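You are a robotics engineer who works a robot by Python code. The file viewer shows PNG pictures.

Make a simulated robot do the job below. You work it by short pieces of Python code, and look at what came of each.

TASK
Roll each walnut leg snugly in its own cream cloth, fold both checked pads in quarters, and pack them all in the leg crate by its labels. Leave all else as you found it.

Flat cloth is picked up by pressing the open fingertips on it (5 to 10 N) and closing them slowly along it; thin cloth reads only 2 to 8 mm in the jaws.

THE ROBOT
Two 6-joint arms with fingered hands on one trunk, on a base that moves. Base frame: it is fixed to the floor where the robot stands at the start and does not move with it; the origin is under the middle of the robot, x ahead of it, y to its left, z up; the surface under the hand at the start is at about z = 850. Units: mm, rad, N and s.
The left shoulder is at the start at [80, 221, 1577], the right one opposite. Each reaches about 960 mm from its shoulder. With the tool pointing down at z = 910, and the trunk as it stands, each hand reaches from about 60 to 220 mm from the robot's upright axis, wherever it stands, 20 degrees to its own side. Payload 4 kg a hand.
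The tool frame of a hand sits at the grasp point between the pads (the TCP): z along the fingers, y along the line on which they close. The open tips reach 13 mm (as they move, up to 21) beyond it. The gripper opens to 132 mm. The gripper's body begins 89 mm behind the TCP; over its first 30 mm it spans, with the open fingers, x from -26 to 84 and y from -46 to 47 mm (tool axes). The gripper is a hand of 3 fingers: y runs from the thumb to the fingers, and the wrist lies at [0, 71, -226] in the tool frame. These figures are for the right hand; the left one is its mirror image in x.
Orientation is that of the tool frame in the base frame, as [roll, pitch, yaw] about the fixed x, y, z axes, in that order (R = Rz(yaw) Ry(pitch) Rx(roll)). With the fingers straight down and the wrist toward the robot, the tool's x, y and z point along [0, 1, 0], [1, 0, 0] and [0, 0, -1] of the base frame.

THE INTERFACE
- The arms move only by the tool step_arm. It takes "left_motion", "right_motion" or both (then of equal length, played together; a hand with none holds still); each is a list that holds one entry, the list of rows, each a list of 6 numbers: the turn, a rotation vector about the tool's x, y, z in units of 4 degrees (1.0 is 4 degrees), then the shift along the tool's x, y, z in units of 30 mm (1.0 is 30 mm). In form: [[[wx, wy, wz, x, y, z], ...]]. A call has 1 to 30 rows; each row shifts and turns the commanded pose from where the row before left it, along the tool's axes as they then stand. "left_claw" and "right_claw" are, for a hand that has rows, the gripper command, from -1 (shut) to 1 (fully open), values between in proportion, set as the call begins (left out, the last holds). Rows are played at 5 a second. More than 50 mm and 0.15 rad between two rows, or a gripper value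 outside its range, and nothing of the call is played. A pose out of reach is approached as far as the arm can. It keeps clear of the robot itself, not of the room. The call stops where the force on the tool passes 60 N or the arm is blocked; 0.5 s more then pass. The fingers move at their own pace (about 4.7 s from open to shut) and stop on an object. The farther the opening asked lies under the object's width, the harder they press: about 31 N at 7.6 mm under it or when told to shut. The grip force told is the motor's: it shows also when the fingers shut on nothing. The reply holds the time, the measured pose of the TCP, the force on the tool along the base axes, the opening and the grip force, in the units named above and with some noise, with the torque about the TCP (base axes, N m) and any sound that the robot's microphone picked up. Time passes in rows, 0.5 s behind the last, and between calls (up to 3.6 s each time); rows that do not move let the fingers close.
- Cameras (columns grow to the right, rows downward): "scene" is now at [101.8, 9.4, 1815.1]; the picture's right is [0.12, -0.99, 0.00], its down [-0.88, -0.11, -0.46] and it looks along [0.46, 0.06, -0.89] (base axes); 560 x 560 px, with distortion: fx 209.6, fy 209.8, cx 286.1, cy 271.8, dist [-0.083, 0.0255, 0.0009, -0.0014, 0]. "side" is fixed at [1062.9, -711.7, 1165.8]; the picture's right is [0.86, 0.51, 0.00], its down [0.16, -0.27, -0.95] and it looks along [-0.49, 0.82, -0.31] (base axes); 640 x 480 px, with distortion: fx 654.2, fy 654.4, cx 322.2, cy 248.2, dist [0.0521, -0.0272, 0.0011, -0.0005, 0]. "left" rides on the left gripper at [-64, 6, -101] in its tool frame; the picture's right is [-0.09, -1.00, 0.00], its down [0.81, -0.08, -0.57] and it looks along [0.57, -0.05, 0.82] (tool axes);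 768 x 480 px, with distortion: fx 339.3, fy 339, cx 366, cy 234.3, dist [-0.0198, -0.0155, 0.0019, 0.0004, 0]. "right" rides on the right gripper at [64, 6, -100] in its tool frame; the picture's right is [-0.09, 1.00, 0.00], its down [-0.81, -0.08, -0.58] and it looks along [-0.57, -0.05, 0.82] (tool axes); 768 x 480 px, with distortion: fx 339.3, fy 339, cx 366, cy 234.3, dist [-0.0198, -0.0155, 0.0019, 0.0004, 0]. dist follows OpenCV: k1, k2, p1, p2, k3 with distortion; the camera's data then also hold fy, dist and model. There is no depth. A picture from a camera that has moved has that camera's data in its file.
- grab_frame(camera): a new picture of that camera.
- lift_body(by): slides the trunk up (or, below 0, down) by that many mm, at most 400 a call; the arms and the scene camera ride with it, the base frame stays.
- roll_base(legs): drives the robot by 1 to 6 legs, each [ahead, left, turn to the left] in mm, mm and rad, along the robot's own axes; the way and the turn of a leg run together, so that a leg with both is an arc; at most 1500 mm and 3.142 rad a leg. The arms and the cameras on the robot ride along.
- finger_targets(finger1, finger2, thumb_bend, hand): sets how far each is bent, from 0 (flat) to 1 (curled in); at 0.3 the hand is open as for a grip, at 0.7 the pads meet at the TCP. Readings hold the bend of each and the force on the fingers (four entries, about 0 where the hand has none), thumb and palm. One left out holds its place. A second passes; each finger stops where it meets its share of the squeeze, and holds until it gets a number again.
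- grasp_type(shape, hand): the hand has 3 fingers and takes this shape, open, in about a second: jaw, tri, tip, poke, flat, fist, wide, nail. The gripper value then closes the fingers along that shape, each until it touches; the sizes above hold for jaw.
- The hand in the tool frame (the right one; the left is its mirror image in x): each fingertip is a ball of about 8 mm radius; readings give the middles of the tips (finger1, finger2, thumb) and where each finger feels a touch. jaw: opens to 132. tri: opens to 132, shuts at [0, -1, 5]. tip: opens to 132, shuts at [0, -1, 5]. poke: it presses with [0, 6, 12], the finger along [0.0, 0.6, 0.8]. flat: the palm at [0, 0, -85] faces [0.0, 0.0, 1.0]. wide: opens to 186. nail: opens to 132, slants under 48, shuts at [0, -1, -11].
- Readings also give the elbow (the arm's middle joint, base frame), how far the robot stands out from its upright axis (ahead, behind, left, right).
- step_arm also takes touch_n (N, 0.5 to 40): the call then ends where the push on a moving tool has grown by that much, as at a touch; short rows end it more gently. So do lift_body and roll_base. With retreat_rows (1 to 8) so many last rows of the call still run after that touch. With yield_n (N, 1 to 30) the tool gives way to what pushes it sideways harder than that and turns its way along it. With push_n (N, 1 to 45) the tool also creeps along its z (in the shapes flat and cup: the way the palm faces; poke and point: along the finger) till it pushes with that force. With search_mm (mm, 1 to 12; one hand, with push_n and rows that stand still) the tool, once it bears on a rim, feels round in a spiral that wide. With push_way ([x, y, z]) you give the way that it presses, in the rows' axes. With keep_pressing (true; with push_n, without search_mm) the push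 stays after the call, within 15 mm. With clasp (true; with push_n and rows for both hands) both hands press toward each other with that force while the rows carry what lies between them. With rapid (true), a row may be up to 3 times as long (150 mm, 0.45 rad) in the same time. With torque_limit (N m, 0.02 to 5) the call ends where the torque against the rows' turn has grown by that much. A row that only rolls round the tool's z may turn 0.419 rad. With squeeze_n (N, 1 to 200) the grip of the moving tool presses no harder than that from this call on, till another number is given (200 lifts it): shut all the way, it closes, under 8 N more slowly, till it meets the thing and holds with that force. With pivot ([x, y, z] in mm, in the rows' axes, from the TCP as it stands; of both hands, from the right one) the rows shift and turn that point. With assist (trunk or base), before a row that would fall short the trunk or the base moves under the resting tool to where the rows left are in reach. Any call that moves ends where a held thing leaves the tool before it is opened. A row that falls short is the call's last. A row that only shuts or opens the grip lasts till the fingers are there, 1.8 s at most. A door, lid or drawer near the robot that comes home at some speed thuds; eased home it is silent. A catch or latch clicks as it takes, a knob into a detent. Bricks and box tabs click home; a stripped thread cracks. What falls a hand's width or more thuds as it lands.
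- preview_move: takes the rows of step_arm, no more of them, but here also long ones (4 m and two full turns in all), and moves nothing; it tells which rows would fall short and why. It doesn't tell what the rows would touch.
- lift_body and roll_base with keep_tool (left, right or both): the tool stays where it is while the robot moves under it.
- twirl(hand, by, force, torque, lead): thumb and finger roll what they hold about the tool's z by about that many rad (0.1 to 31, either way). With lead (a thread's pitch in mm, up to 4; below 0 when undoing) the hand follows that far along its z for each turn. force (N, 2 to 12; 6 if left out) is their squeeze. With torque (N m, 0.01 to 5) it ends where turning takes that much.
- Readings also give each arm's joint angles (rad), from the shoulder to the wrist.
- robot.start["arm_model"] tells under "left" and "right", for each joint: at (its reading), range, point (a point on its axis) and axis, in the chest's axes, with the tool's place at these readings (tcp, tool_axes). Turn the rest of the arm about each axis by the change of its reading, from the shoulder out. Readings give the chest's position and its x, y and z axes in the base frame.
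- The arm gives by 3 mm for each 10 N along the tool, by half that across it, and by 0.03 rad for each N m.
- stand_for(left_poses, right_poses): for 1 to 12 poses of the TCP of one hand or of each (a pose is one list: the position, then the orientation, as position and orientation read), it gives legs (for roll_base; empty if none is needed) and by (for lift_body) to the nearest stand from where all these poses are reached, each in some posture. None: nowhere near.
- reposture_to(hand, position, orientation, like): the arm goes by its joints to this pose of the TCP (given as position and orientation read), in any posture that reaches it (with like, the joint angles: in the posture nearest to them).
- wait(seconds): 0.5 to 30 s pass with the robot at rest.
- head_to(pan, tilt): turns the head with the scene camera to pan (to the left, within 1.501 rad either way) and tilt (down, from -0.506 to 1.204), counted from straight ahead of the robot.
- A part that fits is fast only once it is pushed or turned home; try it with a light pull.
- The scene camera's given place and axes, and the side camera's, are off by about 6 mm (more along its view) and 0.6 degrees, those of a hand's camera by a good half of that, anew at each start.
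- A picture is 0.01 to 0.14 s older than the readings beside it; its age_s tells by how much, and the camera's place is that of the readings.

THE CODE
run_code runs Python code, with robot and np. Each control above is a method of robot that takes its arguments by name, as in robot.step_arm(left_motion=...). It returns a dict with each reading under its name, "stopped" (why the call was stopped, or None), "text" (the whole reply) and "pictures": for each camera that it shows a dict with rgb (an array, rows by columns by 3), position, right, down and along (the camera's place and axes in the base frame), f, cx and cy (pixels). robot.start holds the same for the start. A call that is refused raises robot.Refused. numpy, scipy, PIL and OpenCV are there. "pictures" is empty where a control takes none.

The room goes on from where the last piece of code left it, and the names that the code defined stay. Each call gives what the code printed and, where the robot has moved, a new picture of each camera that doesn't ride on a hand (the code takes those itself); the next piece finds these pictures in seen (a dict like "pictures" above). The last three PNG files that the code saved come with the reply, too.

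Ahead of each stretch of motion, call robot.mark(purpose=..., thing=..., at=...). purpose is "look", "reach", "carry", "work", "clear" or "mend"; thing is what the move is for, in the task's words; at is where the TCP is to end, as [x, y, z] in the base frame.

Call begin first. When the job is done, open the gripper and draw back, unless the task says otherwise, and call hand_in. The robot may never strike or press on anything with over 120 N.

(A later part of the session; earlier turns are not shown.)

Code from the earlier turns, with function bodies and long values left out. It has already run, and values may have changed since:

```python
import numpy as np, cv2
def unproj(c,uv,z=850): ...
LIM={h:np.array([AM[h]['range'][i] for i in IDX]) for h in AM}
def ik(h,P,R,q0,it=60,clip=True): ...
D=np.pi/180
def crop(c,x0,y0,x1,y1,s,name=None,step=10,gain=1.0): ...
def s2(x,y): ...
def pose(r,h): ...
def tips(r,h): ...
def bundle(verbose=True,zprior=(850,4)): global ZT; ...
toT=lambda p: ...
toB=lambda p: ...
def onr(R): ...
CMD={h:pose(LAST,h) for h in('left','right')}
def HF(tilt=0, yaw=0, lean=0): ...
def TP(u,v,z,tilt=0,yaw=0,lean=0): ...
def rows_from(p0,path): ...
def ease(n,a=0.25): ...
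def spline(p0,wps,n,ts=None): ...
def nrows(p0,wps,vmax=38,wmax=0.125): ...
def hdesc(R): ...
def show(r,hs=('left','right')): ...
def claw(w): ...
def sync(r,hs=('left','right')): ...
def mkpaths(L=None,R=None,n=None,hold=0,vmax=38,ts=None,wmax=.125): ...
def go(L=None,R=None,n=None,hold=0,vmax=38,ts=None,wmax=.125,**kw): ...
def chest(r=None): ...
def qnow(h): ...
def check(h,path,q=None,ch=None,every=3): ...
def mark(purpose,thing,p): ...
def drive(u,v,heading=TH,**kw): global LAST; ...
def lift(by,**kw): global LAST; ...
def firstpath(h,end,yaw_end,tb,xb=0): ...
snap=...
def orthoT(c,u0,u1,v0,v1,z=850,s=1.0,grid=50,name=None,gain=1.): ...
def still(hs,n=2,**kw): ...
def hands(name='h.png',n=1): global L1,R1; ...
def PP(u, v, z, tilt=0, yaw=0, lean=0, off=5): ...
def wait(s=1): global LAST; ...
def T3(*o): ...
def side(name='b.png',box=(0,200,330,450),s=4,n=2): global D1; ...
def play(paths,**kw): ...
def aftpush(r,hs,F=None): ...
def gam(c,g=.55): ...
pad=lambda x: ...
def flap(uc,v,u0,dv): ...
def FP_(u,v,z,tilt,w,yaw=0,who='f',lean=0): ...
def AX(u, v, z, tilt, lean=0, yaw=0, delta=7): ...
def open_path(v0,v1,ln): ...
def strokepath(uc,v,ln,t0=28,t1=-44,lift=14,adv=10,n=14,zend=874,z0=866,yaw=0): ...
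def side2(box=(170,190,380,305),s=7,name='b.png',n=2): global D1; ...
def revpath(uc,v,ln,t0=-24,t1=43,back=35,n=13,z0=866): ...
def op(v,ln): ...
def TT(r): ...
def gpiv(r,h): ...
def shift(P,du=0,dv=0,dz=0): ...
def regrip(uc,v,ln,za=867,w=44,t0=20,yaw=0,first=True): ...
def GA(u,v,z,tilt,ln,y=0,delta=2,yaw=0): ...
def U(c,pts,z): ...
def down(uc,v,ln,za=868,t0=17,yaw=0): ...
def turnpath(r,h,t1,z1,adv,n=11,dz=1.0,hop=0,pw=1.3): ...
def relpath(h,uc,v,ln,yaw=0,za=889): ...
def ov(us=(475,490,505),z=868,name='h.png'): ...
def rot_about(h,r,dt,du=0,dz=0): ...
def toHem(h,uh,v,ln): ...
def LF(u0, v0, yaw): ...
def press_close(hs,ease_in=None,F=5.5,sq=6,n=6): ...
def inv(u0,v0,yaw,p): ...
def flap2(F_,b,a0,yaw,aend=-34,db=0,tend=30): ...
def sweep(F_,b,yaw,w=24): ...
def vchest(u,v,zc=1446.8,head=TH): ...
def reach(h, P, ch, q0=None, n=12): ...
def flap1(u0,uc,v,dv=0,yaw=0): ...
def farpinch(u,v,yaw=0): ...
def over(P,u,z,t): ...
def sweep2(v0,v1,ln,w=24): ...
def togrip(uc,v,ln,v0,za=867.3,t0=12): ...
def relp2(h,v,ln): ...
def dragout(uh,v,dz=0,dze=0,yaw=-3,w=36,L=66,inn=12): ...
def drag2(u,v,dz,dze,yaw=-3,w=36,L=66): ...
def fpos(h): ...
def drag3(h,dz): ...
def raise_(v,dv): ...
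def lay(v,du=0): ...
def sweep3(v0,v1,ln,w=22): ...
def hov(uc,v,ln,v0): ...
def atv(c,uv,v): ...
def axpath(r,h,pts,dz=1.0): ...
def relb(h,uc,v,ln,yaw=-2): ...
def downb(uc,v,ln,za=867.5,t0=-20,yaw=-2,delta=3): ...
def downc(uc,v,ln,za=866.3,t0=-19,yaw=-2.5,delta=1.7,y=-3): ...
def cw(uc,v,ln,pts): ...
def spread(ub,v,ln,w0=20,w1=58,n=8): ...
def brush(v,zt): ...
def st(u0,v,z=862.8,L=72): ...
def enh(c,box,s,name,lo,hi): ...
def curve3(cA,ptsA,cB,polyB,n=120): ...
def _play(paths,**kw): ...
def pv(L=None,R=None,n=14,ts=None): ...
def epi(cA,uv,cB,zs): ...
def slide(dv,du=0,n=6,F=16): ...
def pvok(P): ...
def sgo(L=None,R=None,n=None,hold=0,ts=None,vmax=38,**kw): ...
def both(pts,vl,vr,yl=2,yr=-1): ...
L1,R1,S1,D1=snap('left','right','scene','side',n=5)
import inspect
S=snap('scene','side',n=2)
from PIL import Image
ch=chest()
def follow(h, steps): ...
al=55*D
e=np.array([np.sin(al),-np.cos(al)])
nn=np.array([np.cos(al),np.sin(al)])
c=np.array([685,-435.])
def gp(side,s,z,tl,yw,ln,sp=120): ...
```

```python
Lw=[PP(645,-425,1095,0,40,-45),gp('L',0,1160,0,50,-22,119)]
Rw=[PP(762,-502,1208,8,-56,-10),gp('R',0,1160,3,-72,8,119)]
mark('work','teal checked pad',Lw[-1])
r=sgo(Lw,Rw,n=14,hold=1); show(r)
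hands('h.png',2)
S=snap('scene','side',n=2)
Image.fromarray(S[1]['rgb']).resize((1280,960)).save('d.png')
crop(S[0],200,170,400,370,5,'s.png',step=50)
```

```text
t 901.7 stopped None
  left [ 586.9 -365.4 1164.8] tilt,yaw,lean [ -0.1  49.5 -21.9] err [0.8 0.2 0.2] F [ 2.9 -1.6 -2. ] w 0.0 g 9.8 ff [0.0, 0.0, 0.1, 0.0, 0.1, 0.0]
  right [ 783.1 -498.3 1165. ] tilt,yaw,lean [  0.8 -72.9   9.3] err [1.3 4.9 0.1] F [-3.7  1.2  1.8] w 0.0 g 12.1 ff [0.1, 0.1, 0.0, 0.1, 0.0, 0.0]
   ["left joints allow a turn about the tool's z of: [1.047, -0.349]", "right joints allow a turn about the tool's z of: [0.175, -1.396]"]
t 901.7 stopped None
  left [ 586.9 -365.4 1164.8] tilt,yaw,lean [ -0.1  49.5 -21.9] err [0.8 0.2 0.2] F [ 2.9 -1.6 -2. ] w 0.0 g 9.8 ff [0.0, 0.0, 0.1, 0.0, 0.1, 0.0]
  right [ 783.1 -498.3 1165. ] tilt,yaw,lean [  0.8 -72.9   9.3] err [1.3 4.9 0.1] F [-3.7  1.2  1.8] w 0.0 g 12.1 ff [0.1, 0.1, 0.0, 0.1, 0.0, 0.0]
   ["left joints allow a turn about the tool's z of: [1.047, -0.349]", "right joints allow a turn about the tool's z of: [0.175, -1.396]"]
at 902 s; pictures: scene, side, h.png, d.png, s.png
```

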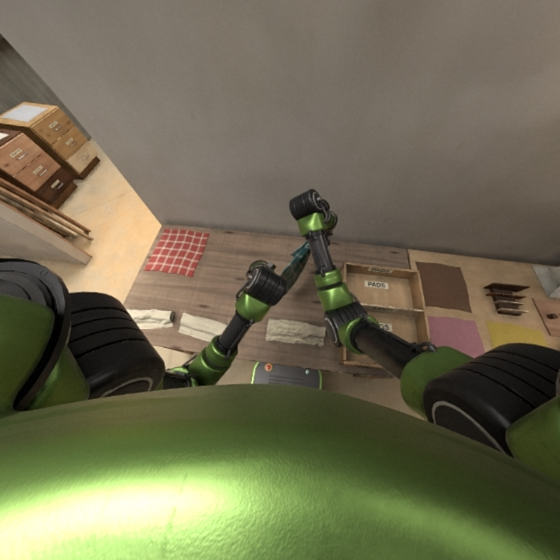

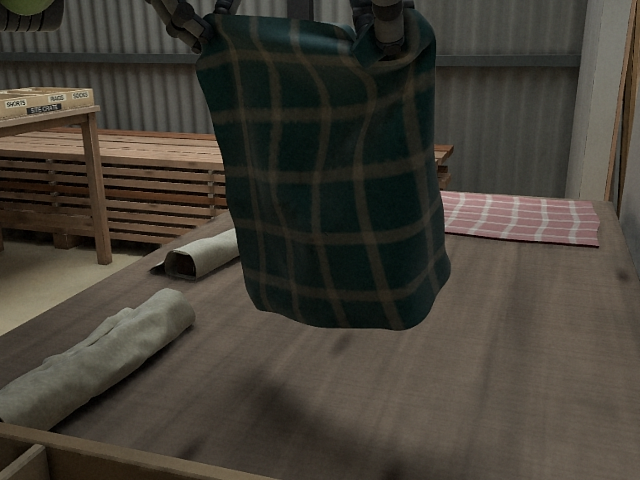

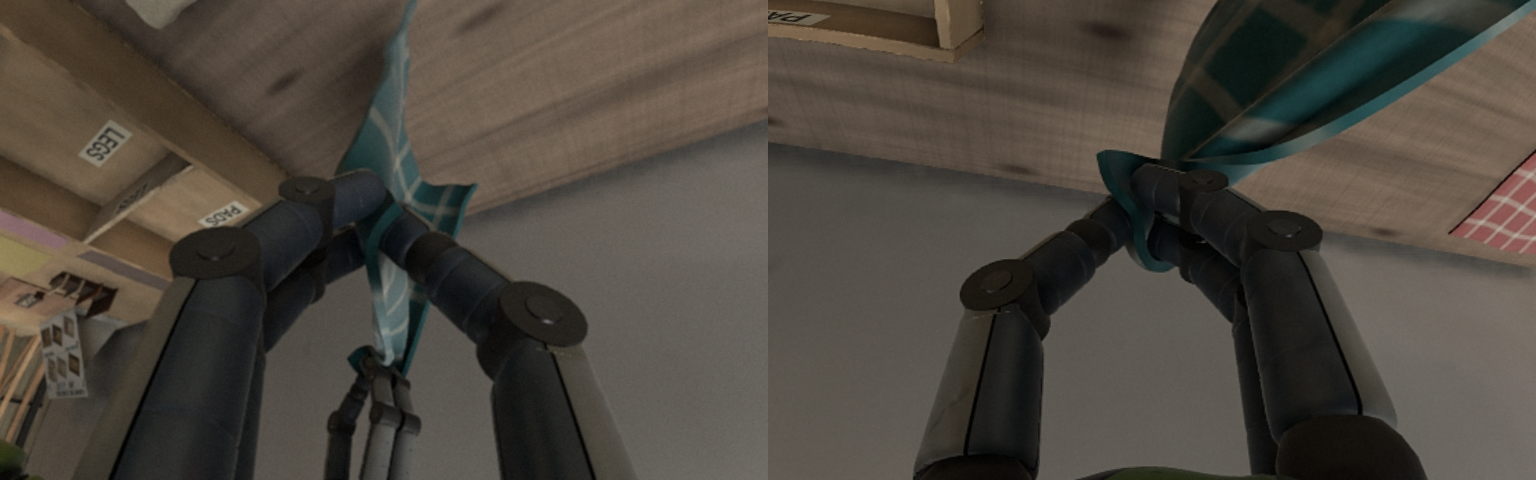

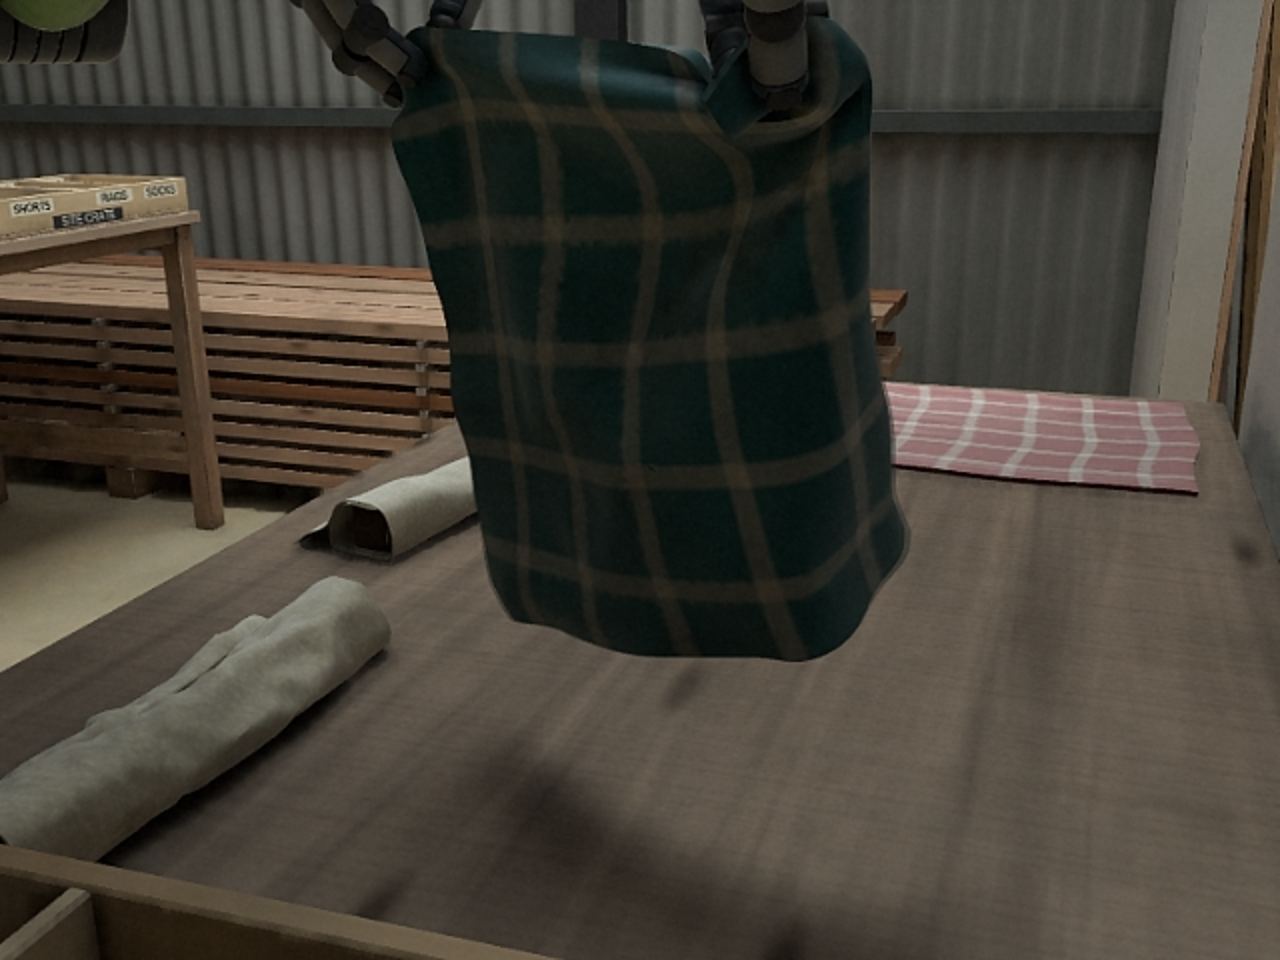

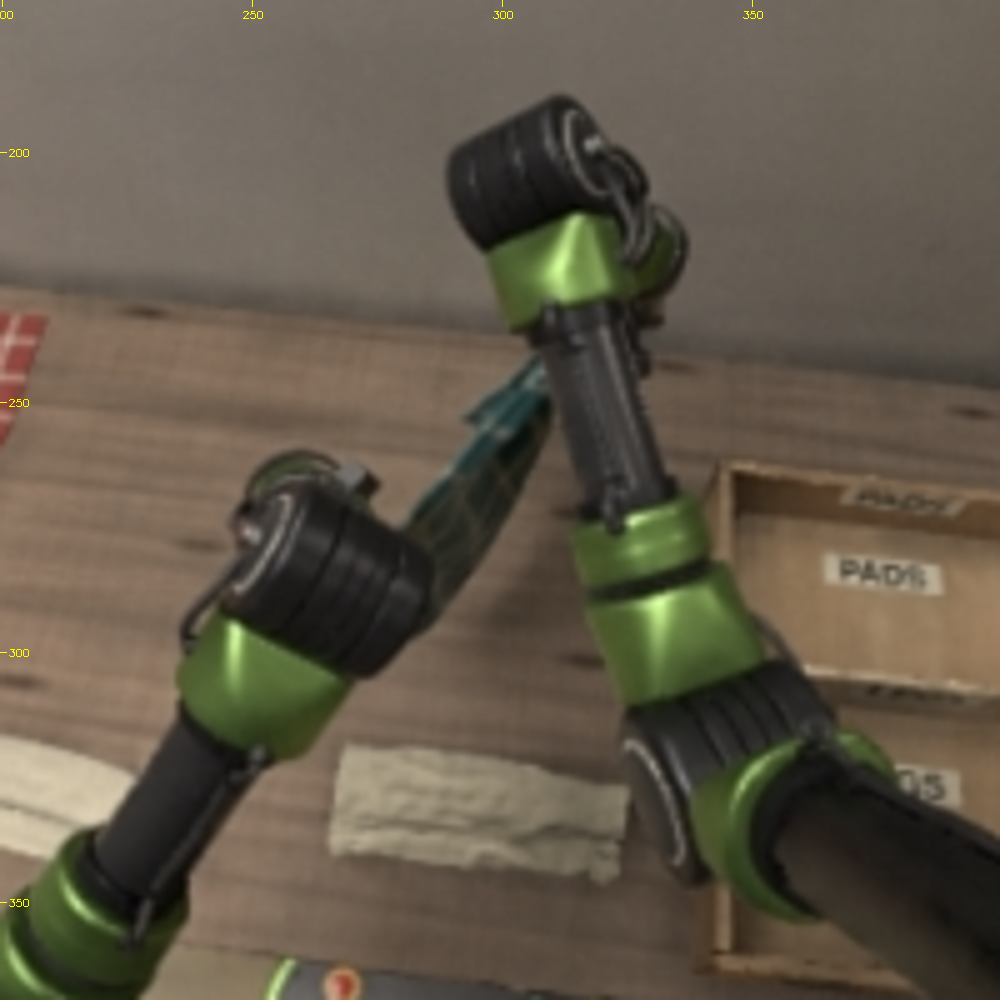

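```python
Sc,Sd=S
crop(L1,320,0,520,260,4,'a.png',step=20,gain=1.4)
crop(Sd,220,200,480,350,4,'b.png',step=20,gain=2)
print(T3((L1,(476,185)),(Sc,(293.3,253))))
print(T3((L1,(476,185)),(Sd,(453,262))))
print(T3((L1,(476,185)),(Sd,(450,275))))
# bottom hem in plane of the sheet
def onplane(cam,uv,s=0):
    a=toT(unproj(cam,[uv],850)[0]); o=toT(cam['position']); n3=np.r_[nn,0]; t=((np.r_[c,0]+s*n3-o)@n3)/((a-o)@n3); p=o+t*(a-o); return p.round(0),((p[:2]-c)@e).round(0)
for uv in[(257,309),(320,327),(400,330),(420,322),(453,270)]: print(uv,onplane(Sd,uv))
```

```text
(array([ 863. , -399. ,  919.4]), array([5., 5.]))
(array([ 816.5, -381. ,  969. ]), array([4.5, 4.5]))
(array([ 818.2, -383.7,  961.5]), array([0.3, 0.3]))
(257, 309) (array([ 645., -407.,  917.]), np.float64(-49.0))
(320, 327) (array([ 725., -463.,  935.]), np.float64(49.0))
(400, 330) (array([ 801., -516.,  967.]), np.float64(142.0))
(420, 322) (array([ 816., -527.,  979.]), np.float64(160.0))
(453, 270) (array([ 837., -542., 1023.]), np.float64(186.0))
at 902 s; pictures: a.png, b.png
```

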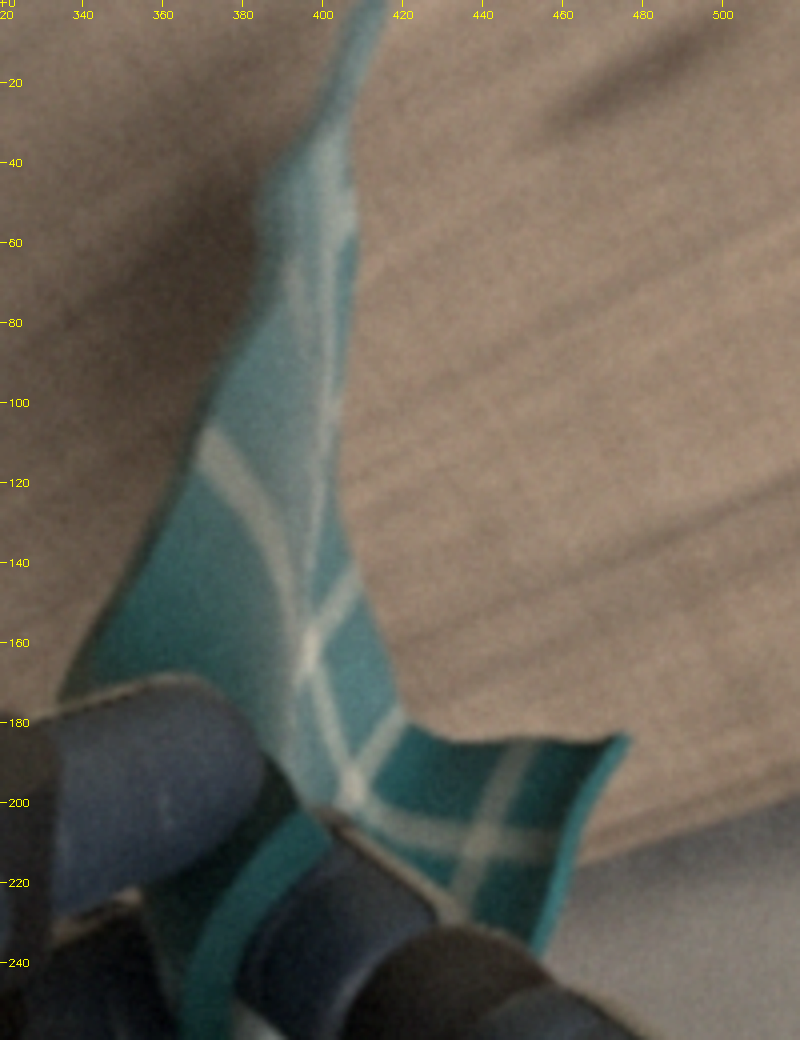

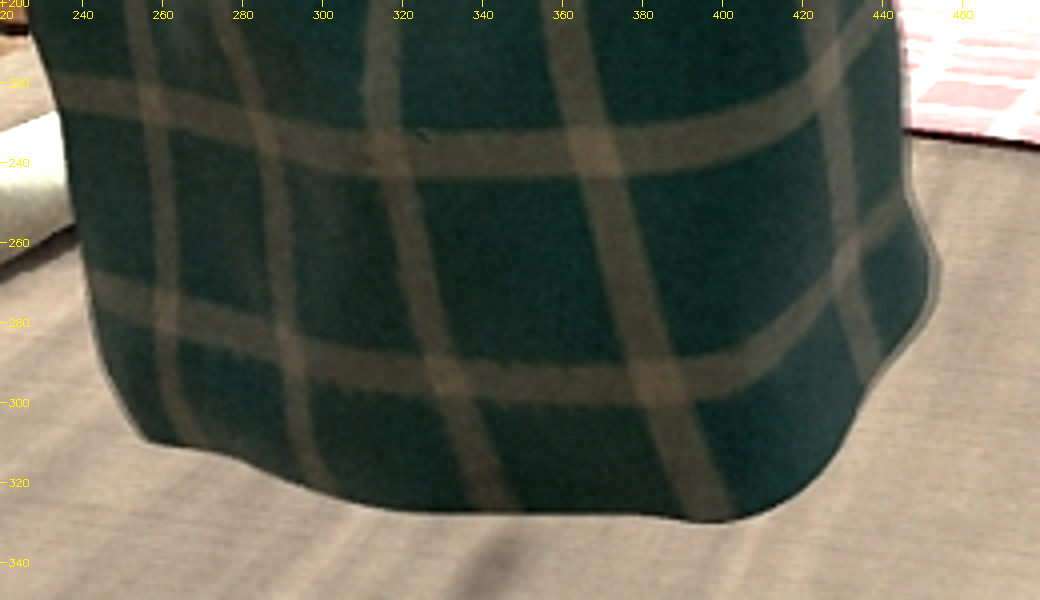

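```python
for tl,ph,ln in[(35,-75,12),(35,-85,20),(45,-85,20),(30,-95,25)]:
    o=follow('right',[(gp('R',-10,1135,tl,ph,ln),1587),(gp('R',95,1020,tl,ph,ln),1587),(gp('R',95,1020,tl,ph,ln),1450),(gp('R',10,870,10,-78,10),1450)])
    print(ph,tl,ln); [print('   ',x) for x in o]
    pv(gp('L',-10,1135,0,50,-22,117),gp('R',-10,1135,tl,ph,ln,117),n=8)
```

```text
-75 35 12
    ([-0.65, 0.44, 1.29, -1.35, -1.93, -1.43], 0.0)
    ([-0.7, 0.97, 0.03, -1.12, -1.74, -0.69], 0.162)
    ([-0.68, 2.16, 0.03, -1.22, -1.83, 3.0], 2.828)
    ([-0.58, 2.16, 0.03, -1.41, -1.95, 3.0], 3.296)
   ['every row is in reach']
-85 35 20
    ([-0.65, 0.48, 1.2, -1.35, -2.01, -1.21], 0.063)
    ([-0.7, 0.93, 0.12, -1.04, -1.87, -0.53], 0.226)
    ([-0.7, 1.19, 0.03, -1.1, -1.91, -0.61], 0.176)
    ([-0.59, 2.16, 0.03, -1.58, -1.19, 3.0], 3.72)
   ['right hand would fall short: row 7 (row 7: joint 5 at its end (1 is at the shoulder); short by 4.0 mm and 0.105 rad; the last pose is in reach with the trunk moved by -600.0 mm; with assist the robot looks for a place from which the rows are in reach)']
-85 45 20
    ([-0.67, 0.57, 0.96, -1.45, -2.01, -1.12], 0.146)
    ([-0.72, 0.92, 0.1, -1.12, -1.95, -0.52], 0.288)
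    ([-0.72, 1.08, 0.1, -1.25, -2.01, -0.71], 0.14)
    ([-0.57, 2.16, 0.03, -1.19, -1.93, 3.0], 3.22)
   ['right hand would fall short: row 6, 7 (row 6: joint 5 at its end (1 is at the shoulder); short by 4.0 mm and 0.14 rad; the last pose is in reach with the trunk moved by -400.0 mm; with assist the robot looks for a place from which the rows are in reach)']
-95 30 25
    ([-0.63, 0.51, 1.18, -1.28, -2.01, -1.05], 0.181)
    ([-0.68, 0.98, 0.05, -0.9, -1.89, -0.34], 0.222)
    ([-0.68, 1.0, 0.36, -1.07, -2.01, -0.67], 0.071)
    ([-0.52, 0.42, 1.13, -0.88, -1.7, -1.23], 0.0)
   ['right hand would fall short: row 5, 6, 7 (row 5: joint 5 at its end (1 is at the shoulder); short by 3.0 mm and 0.087 rad; no clear posture reaches the last pose from here; it does with the base -71.0 mm ahead and 71.0 to the left; it does with the tool turned by [0.14, -0.157, 0.157] rad about the base axes; with assist the robot looks for a place from which the rows are in reach)']
at 905 s; pictures: scene, side
```

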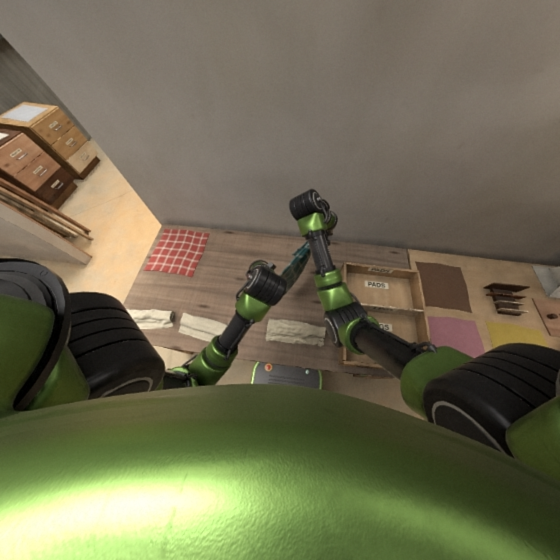

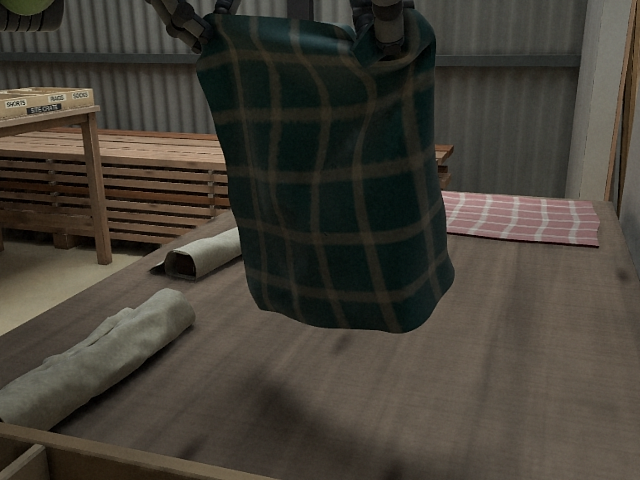

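```python
Lw=gp('L',-15,1120,0,50,-22,115); Rw=gp('R',-15,1120,35,-75,12,115)
mark('work','teal checked pad',Lw)
r=sgo(Lw,Rw,n=7,hold=2)
hands('h.png',2)
Sc,Sd=snap('scene','side',n=2)
crop(Sd,150,0,550,420,2.5,'d.png',step=50,gain=1.6)
```

```text
t 907.4 stopped None
  left [ 582.1 -379.7 1124.8] tilt,yaw,lean [ -0.1  49.7 -21.8] err [1.4 0.4 0.2] F [ 2.3 -1.1 -1.4] w 0.0 g 10.1 ff [0.0, 0.0, 0.0, 0.0, 0.0, 0.1]
  right [ 771.1 -504.5 1123.7] tilt,yaw,lean [ 33.4 -76.2  13.5] err [ 2.1  6.2 -0.3] F [-1.1 -0.5  1.6] w 0.0 g 12.1 ff [0.1, 0.0, 0.0, 0.1, 0.0, 0.1]
   ['left_mean force: [2.6, -0.88, -1.8]', 'right_mean force: [-1.15, -0.5, 1.63]', "left joints allow a turn about the tool's z of: [0.873, -0.175]", "right joints allow a turn about the tool's z of: [0.0, -1.571]"]
at 908 s; pictures: scene, side, h.png, d.png
```

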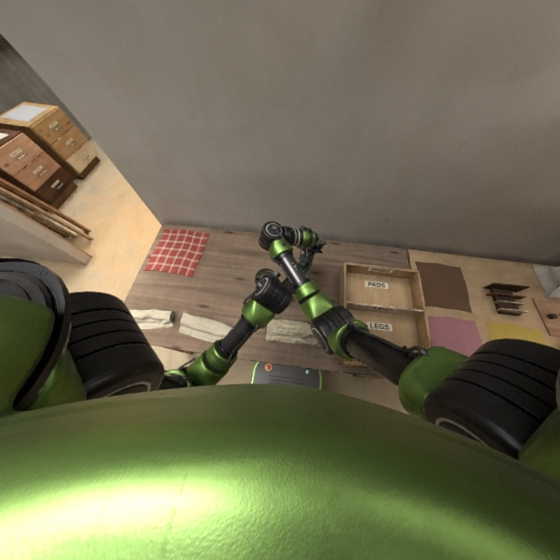

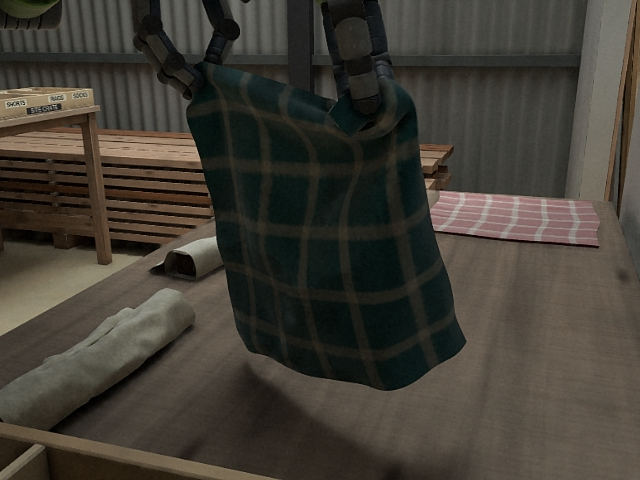

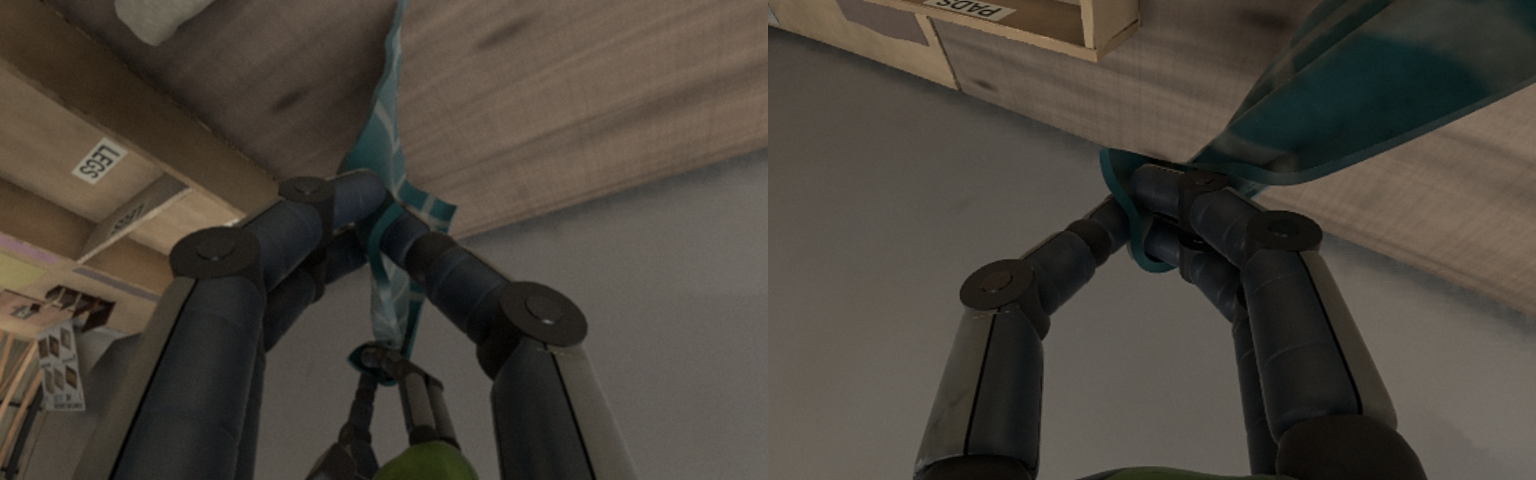

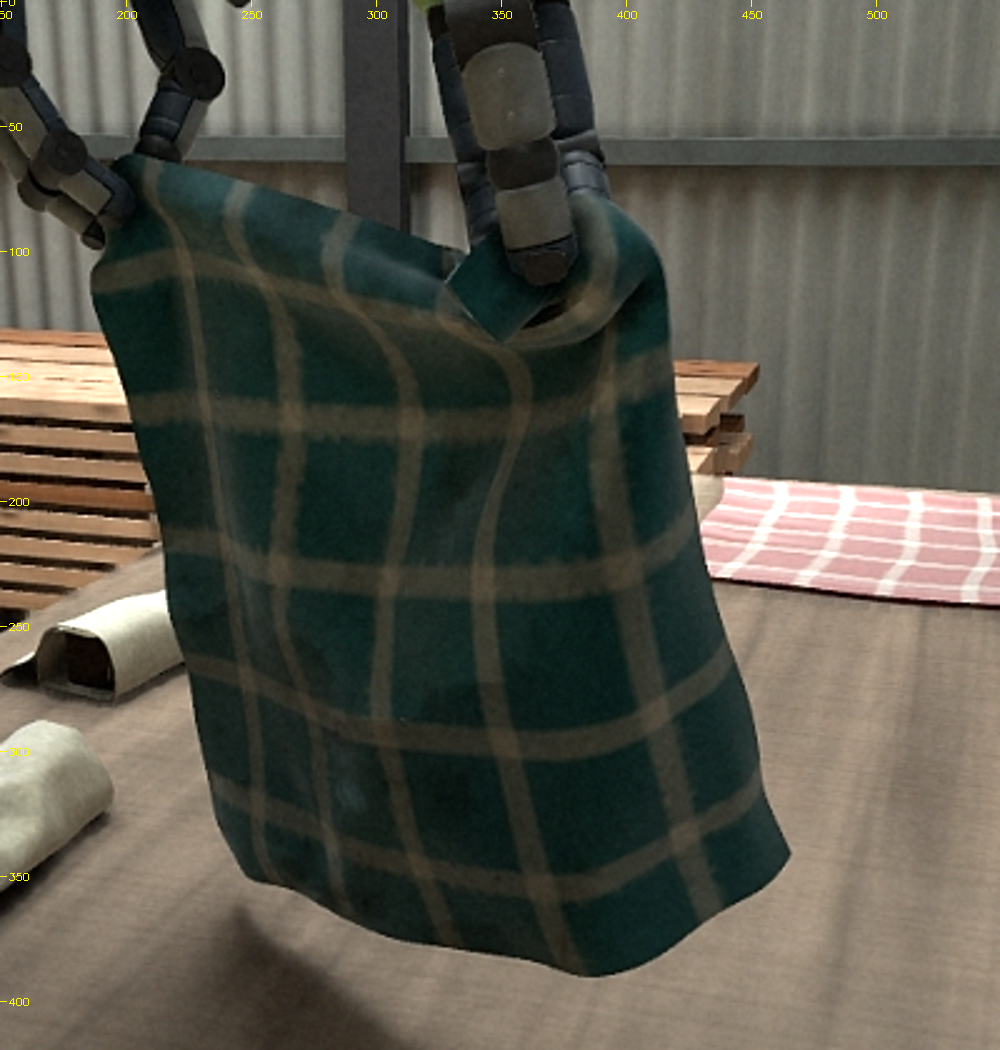

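```python
def es(p): p=np.array(p,float); return np.round([(p[:2]-c)@e,(p[:2]-c)@nn,p[2]],0)
p,er=T3((L1,(456,207)),(Sd,(466,341))); print('B',p,er,es(p))
for uv in[(248,350),(300,373),(388,390)]:
    print(uv,[ (s,onplane(Sd,uv,s)[0].tolist(),float(onplane(Sd,uv,s)[1])) for s in(-20,0,20,40)])
for uv in[(405,0),(396,40),(393,70),(400,110),(404,160),(407,183)]:
    a=toT(unproj(L1,[uv],880)[0]); print(uv,es(a))
print(es(toT(unproj(Sd,[(245,361)],850)[0])))
```

```text
B [ 838.4 -432.4  923.8] [0.7 0.7] [124.  90. 924.]
(248, 350) [(-20, [645.0, -431.0, 887.0], -35.0), (0, [628.0, -395.0, 867.0], -70.0), (20, [610.0, -358.0, 846.0], -105.0), (40, [593.0, -322.0, 826.0], -140.0)]
(300, 373) [(-20, [713.0, -479.0, 900.0], 48.0), (0, [701.0, -446.0, 880.0], 19.0), (20, [688.0, -413.0, 861.0], -10.0), (40, [676.0, -380.0, 841.0], -39.0)]
(388, 390) [(-20, [798.0, -539.0, 932.0], 152.0), (0, [792.0, -510.0, 915.0], 131.0), (20, [786.0, -482.0, 898.0], 110.0), (40, [780.0, -453.0, 881.0], 88.0)]
(405, 0) [-91.   7. 880.]
(396, 40) [-58.   2. 880.]
(393, 70) [-30.   1. 880.]
(400, 110) [ 15.  12. 880.]
(404, 160) [ 88.  22. 880.]
(407, 183) [130.  30. 880.]
[-80.   2. 850.]
at 908 s; pictures: none, as the robot has not moved
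```

```python
Lw=[gp('L',0,1110,0,50,-22,116),gp('L',58,1062,-5,50,-22,118)]
Rw=[gp('R',0,1078,33,-75,12,113),gp('R',58,1028,20,-75,12,111)]
mark('work','teal checked pad',Lw[-1])
r=sgo(Lw,Rw,n=10,hold=1)
hands('h.png',2)
Sc,Sd=snap('scene','side',n=2)
crop(Sd,150,60,550,480,2.5,'d.png',step=50,gain=1.6)
```

```text
t 910.1 stopped None
  left [ 621.6 -318.  1066. ] tilt,yaw,lean [ -5.7  49.8 -21.8] err [ 1.1  0.2 -0.6] F [ 1.9 -2.  -1.5] w 0.0 g 9.3 ff [0.0, 0.0, 0.0, 0.0, 0.1, 0.0]
  right [ 810.8 -439.7 1034.7] tilt,yaw,lean [ 18.1 -76.   13.3] err [ 3.  10.   2.1] F [-2.1 -0.   2.1] w 0.0 g 11.9 ff [0.1, 0.0, 0.1, 0.0, 0.0, 0.0]
   ["left joints allow a turn about the tool's z of: [0.873, -0.873]", "right joints allow a turn about the tool's z of: [4.189, -1.745]"]
at 911 s; pictures: scene, side, h.png, d.png
```

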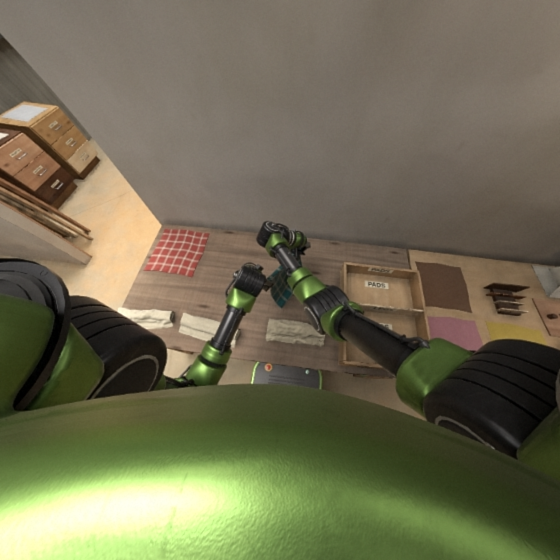

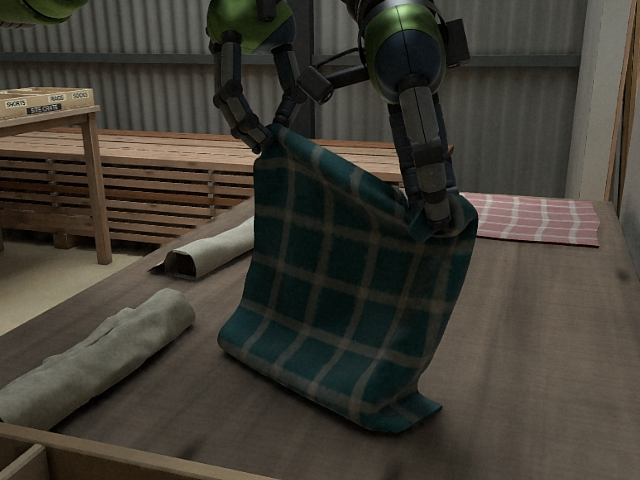

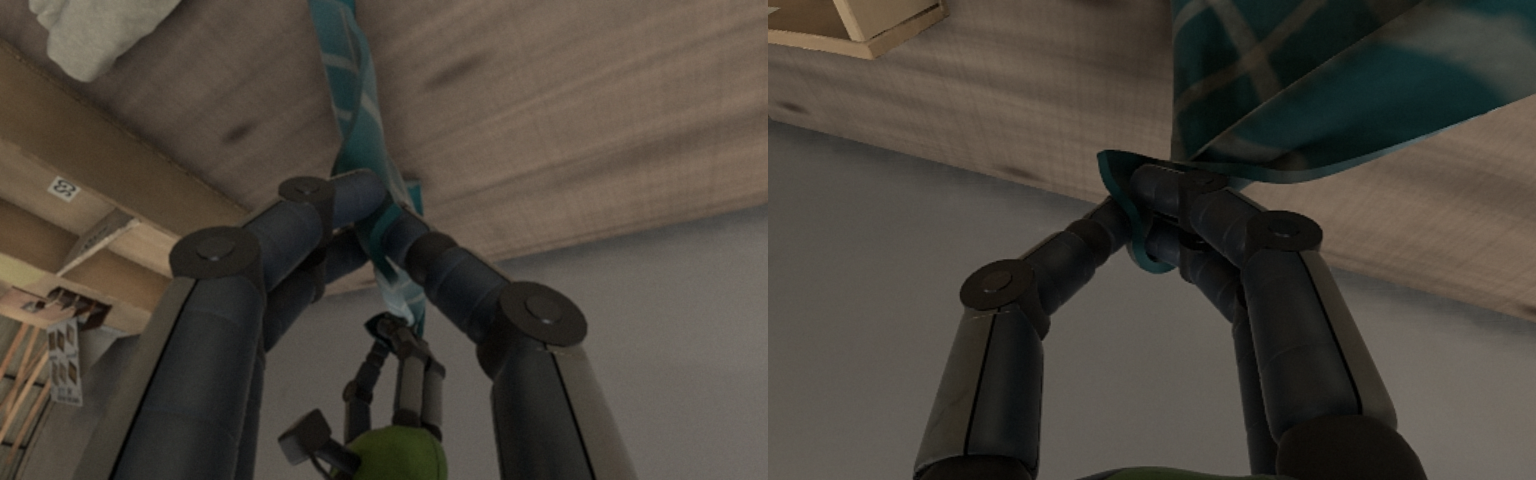

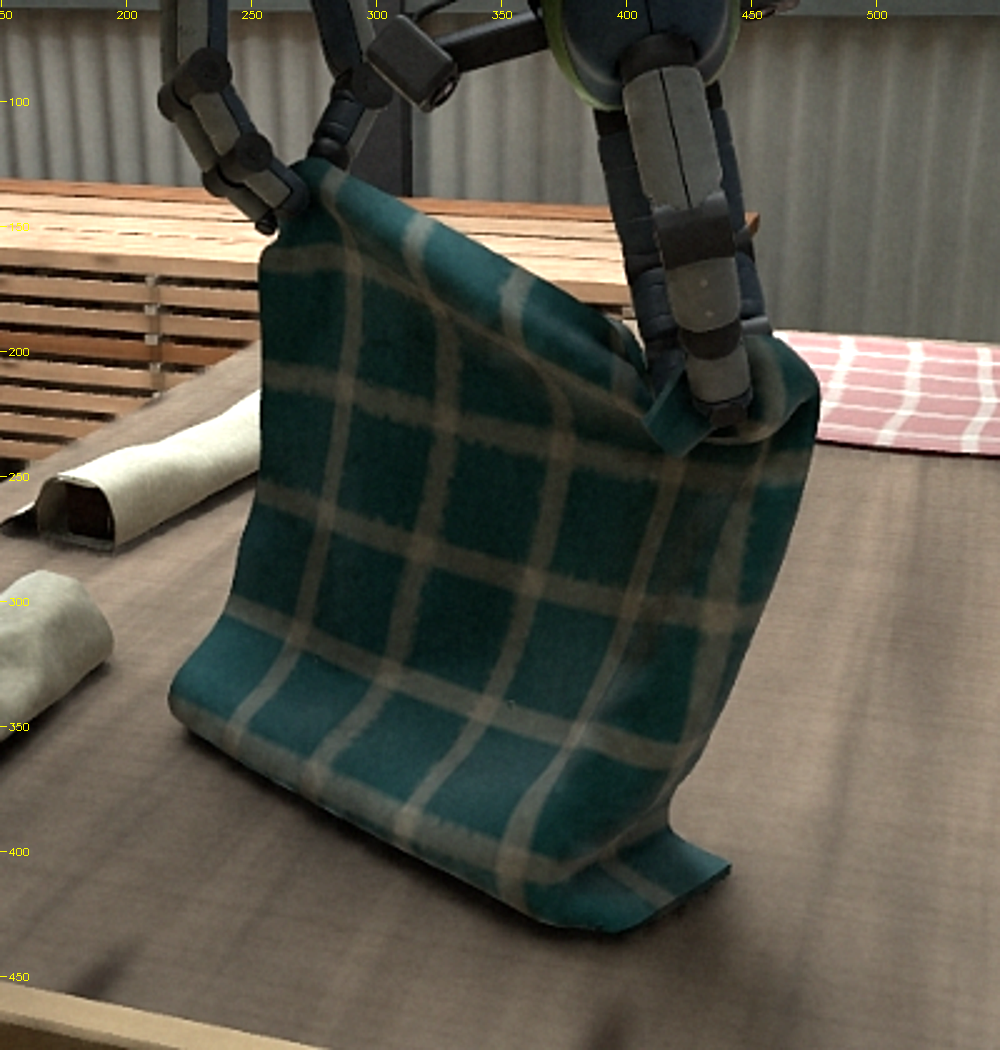

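```python
for tl,ph,ln in[(10,-70,12),(5,-65,8),(15,-65,15)]:
    o=follow('right',[(CMD['right'],1450),(PP(815,-380,1045,15,-72,12),1450),(PP(820,-300,1025,tl,ph,ln),1450),(PP(825,-260,985,tl,ph,ln),1450),(PP(810,-390,870,10,-62,8),1450)])
    print(ph,tl,ln); [print('   ',x) for x in o]
for ps,tl,ln in[(60,-10,-22),(70,-10,-22)]:
    o=follow('left',[(CMD['left'],1450),(PP(605,-235,1055,tl,ps,ln),1450),(PP(605,-195,1000,tl,ps,ln),1450),(PP(575,-330,870,25,ps,-15),1450)])
    print(ps,tl,ln); [print('   ',x) for x in o]
```

```text
-70 10 12
    ([-0.63, 0.57, 1.29, -1.12, -1.93, -1.47], 0.0)
    ([-0.7, 0.69, 1.17, -1.03, -1.93, -1.43], 0.0)
    ([-0.76, 0.84, 0.85, -0.9, -1.84, -1.25], 0.0)
    ([-0.8, 1.15, 0.13, -0.84, -1.59, -0.9], 0.027)
    ([-0.62, 1.11, 0.09, -0.96, -1.29, 3.0], 2.176)
-65 5 8
    ([-0.63, 0.57, 1.29, -1.12, -1.93, -1.47], 0.0)
    ([-0.7, 0.69, 1.17, -1.03, -1.93, -1.43], 0.0)
    ([-0.73, 0.83, 0.91, -0.81, -1.8, -1.39], 0.0)
    ([-0.76, 1.07, 0.32, -0.78, -1.58, -1.11], 0.0)
    ([-0.65, 0.61, 0.82, -0.88, -1.53, -1.25], 0.0)
-65 15 15
    ([-0.63, 0.57, 1.29, -1.12, -1.93, -1.47], 0.0)
    ([-0.7, 0.69, 1.17, -1.03, -1.93, -1.43], 0.0)
    ([-0.79, 0.79, 0.91, -1.0, -1.79, -1.27], 0.0)
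    ([-0.83, 1.09, 0.21, -0.95, -1.59, -0.91], 0.002)
    ([-0.62, 0.93, 0.48, -0.91, -1.43, 3.0], 2.312)
60 -10 -22
    ([-0.32, -0.13, 2.46, -0.43, -1.73, -2.04], 0.0)
    ([0.01, -0.2, 2.5, -0.27, -1.71, -2.13], 0.0)
    ([0.18, -0.28, 2.39, -0.17, -1.49, -2.21], 0.0)
    ([-0.89, -0.24, 1.82, -1.14, -1.8, -1.19], 0.0)
70 -10 -22
    ([-0.32, -0.13, 2.46, -0.43, -1.73, -2.04], 0.0)
    ([-0.05, -0.2, 2.51, -0.4, -1.77, -1.96], 0.0)
    ([0.11, -0.29, 2.4, -0.31, -1.54, -2.01], 0.0)
    ([-0.88, -0.16, 1.75, -1.12, -1.95, -1.13], 0.0)
at 911 s; pictures: none, as the robot has not moved
```

```python
Lw=[PP(615,-270,1075,-8,56,-22),PP(603,-222,1062,-10,60,-22)]
Rw=[PP(815,-382,1045,15,-72,12),PP(818,-305,1035,10,-66,10)]
mark('work','teal checked pad',Lw[-1])
r=lift(-135,keep_tool='both')
r=sgo(Lw,Rw,n=9,hold=1)
hands('h.png',2)
Sc,Sd=snap('scene','side',n=2)
crop(Sd,150,60,550,480,2.5,'d.png',step=50,gain=1.6)
```

```text
t 913.1 stopped None
  left [ 621.4 -317.6 1066.2] tilt,yaw,lean [ -5.5  49.8 -21.9] err [0. 0. 0.] F [ 2.3 -1.5 -2.7] w 0.0 g 9.9 ff [0.0, 0.1, 0.1, 0.1, 0.1, 0.0]
  right [ 811.5 -439.4 1034.9] tilt,yaw,lean [ 18.1 -76.   13.3] err [0. 0. 0.] F [-1.8  0.4  2.3] w 0.0 g 12.0 ff [0.1, 0.0, 0.0, 0.0, 0.0, 0.0]
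chest [288.0, -386.2, 1453.8]
t 915.4 stopped None
  left [ 602.1 -220.4 1065.9] tilt,yaw,lean [-11.   60.  -22.1] err [ 0.2 -0.1 -0.7] F [ 3.7 -1.6 -2.4] w 0.0 g 10.0 ff [0.0, 0.2, 0.0, 0.0, 0.0, 0.0]
  right [ 816.8 -305.3 1038.8] tilt,yaw,lean [ 10.5 -66.    9.6] err [-0.1 -0.7 -1. ] F [-3.3 -0.2  2.3] w 0.0 g 12.7 ff [0.0, 0.0, 0.0, 0.0, 0.0, 0.0]
   ["left joints allow a turn about the tool's z of: [0.698, -0.349]", "right joints allow a turn about the tool's z of: [0.349, -1.571]"]
at 916 s; pictures: scene, side, h.png, d.png
```

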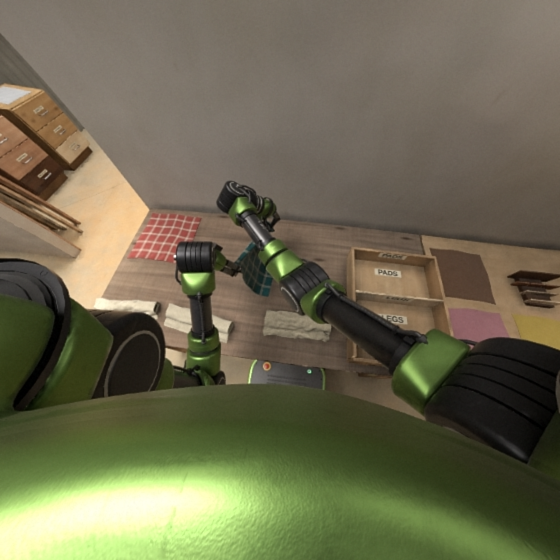

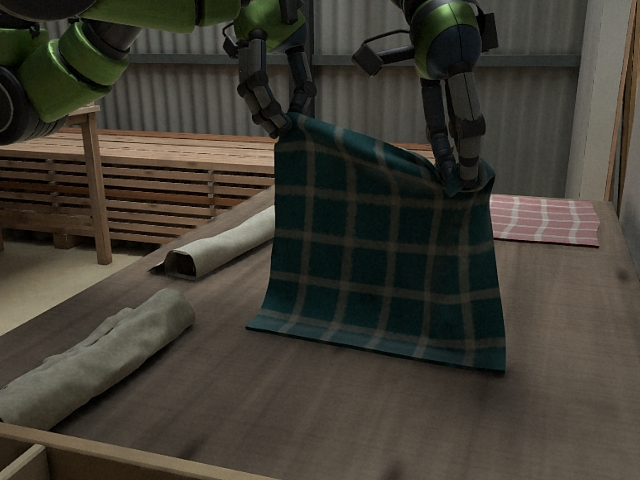

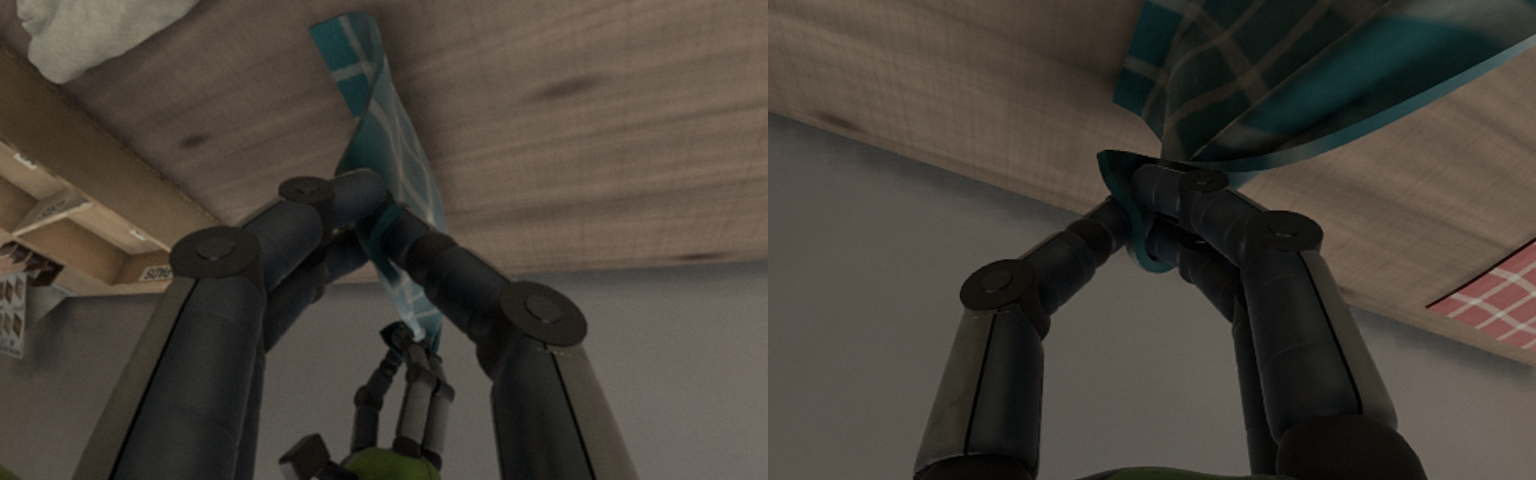

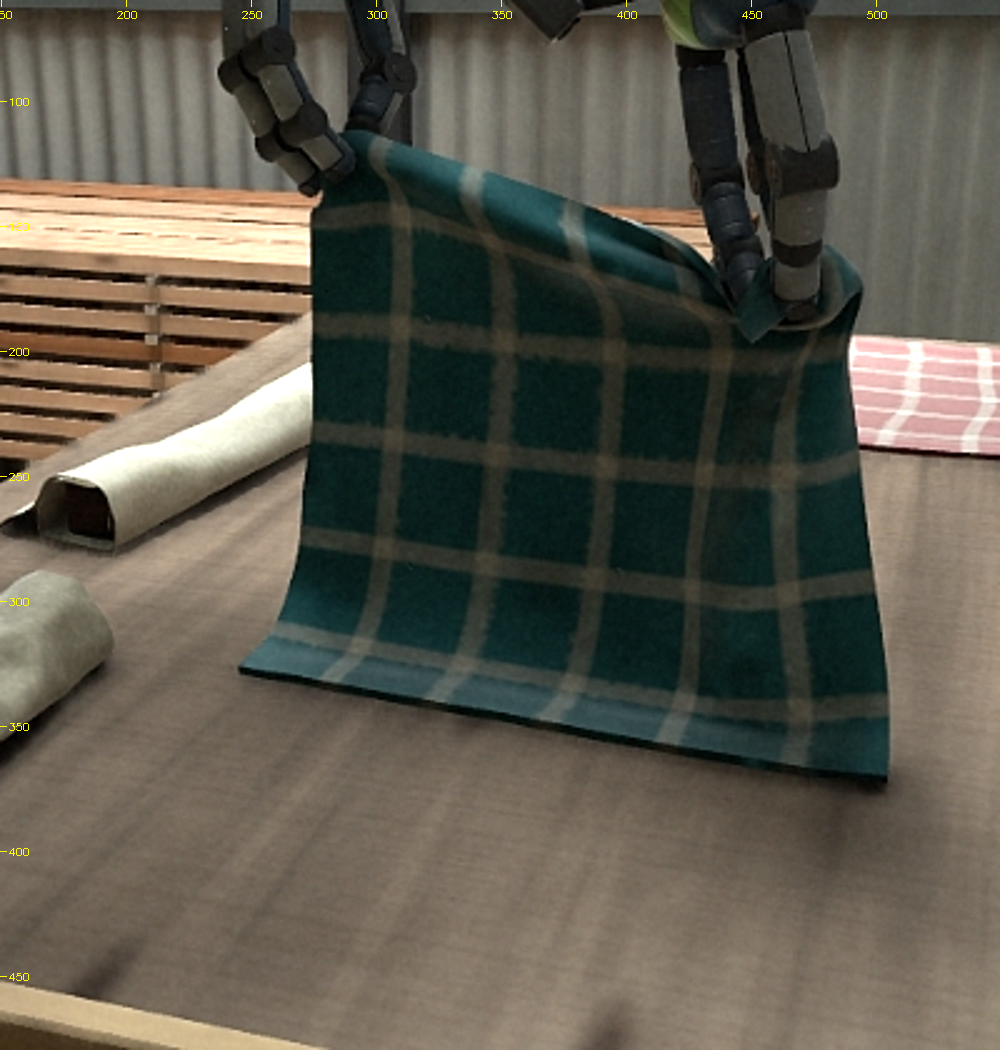

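```python
print('C',U(Sd,[(246,327)],853),U(L1,[(309,28)],854),T3((Sd,(246,327)),(L1,(309,28))))
print('B',U(Sd,[(504,370)],854),U(R1,[(1114-768,102)],854),T3((Sd,(504,370)),(R1,(1114-768,102))))
print('A tip',T3((Sd,(451,197)),(R1,(1098-768,154))), toT(CMD['right'][0]+5*CMD['right'][1][:,2]).round(1))
crop(L1,320,140,460,300,6,'a.png',step=20,gain=1.8)
crop(R1,300,110,460,290,5,'b.png',step=20,gain=1.8)
```

```text
C [[591.4, -320.5, 853.0]] [[591.1, -319.5, 854.0]] (array([ 591.3, -320.2,  852.8]), array([0.1, 0.1]))
B [[868.2, -338.6, 854.0]] [[870.2, -340.2, 854.0]] (array([ 868.8, -340.3,  855.3]), array([0.7, 0.7]))
A tip (array([ 809.2, -327.7, 1017.2]), array([0.5, 0.5])) [ 818. -305. 1035.]
at 916 s; pictures: a.png, b.png
```

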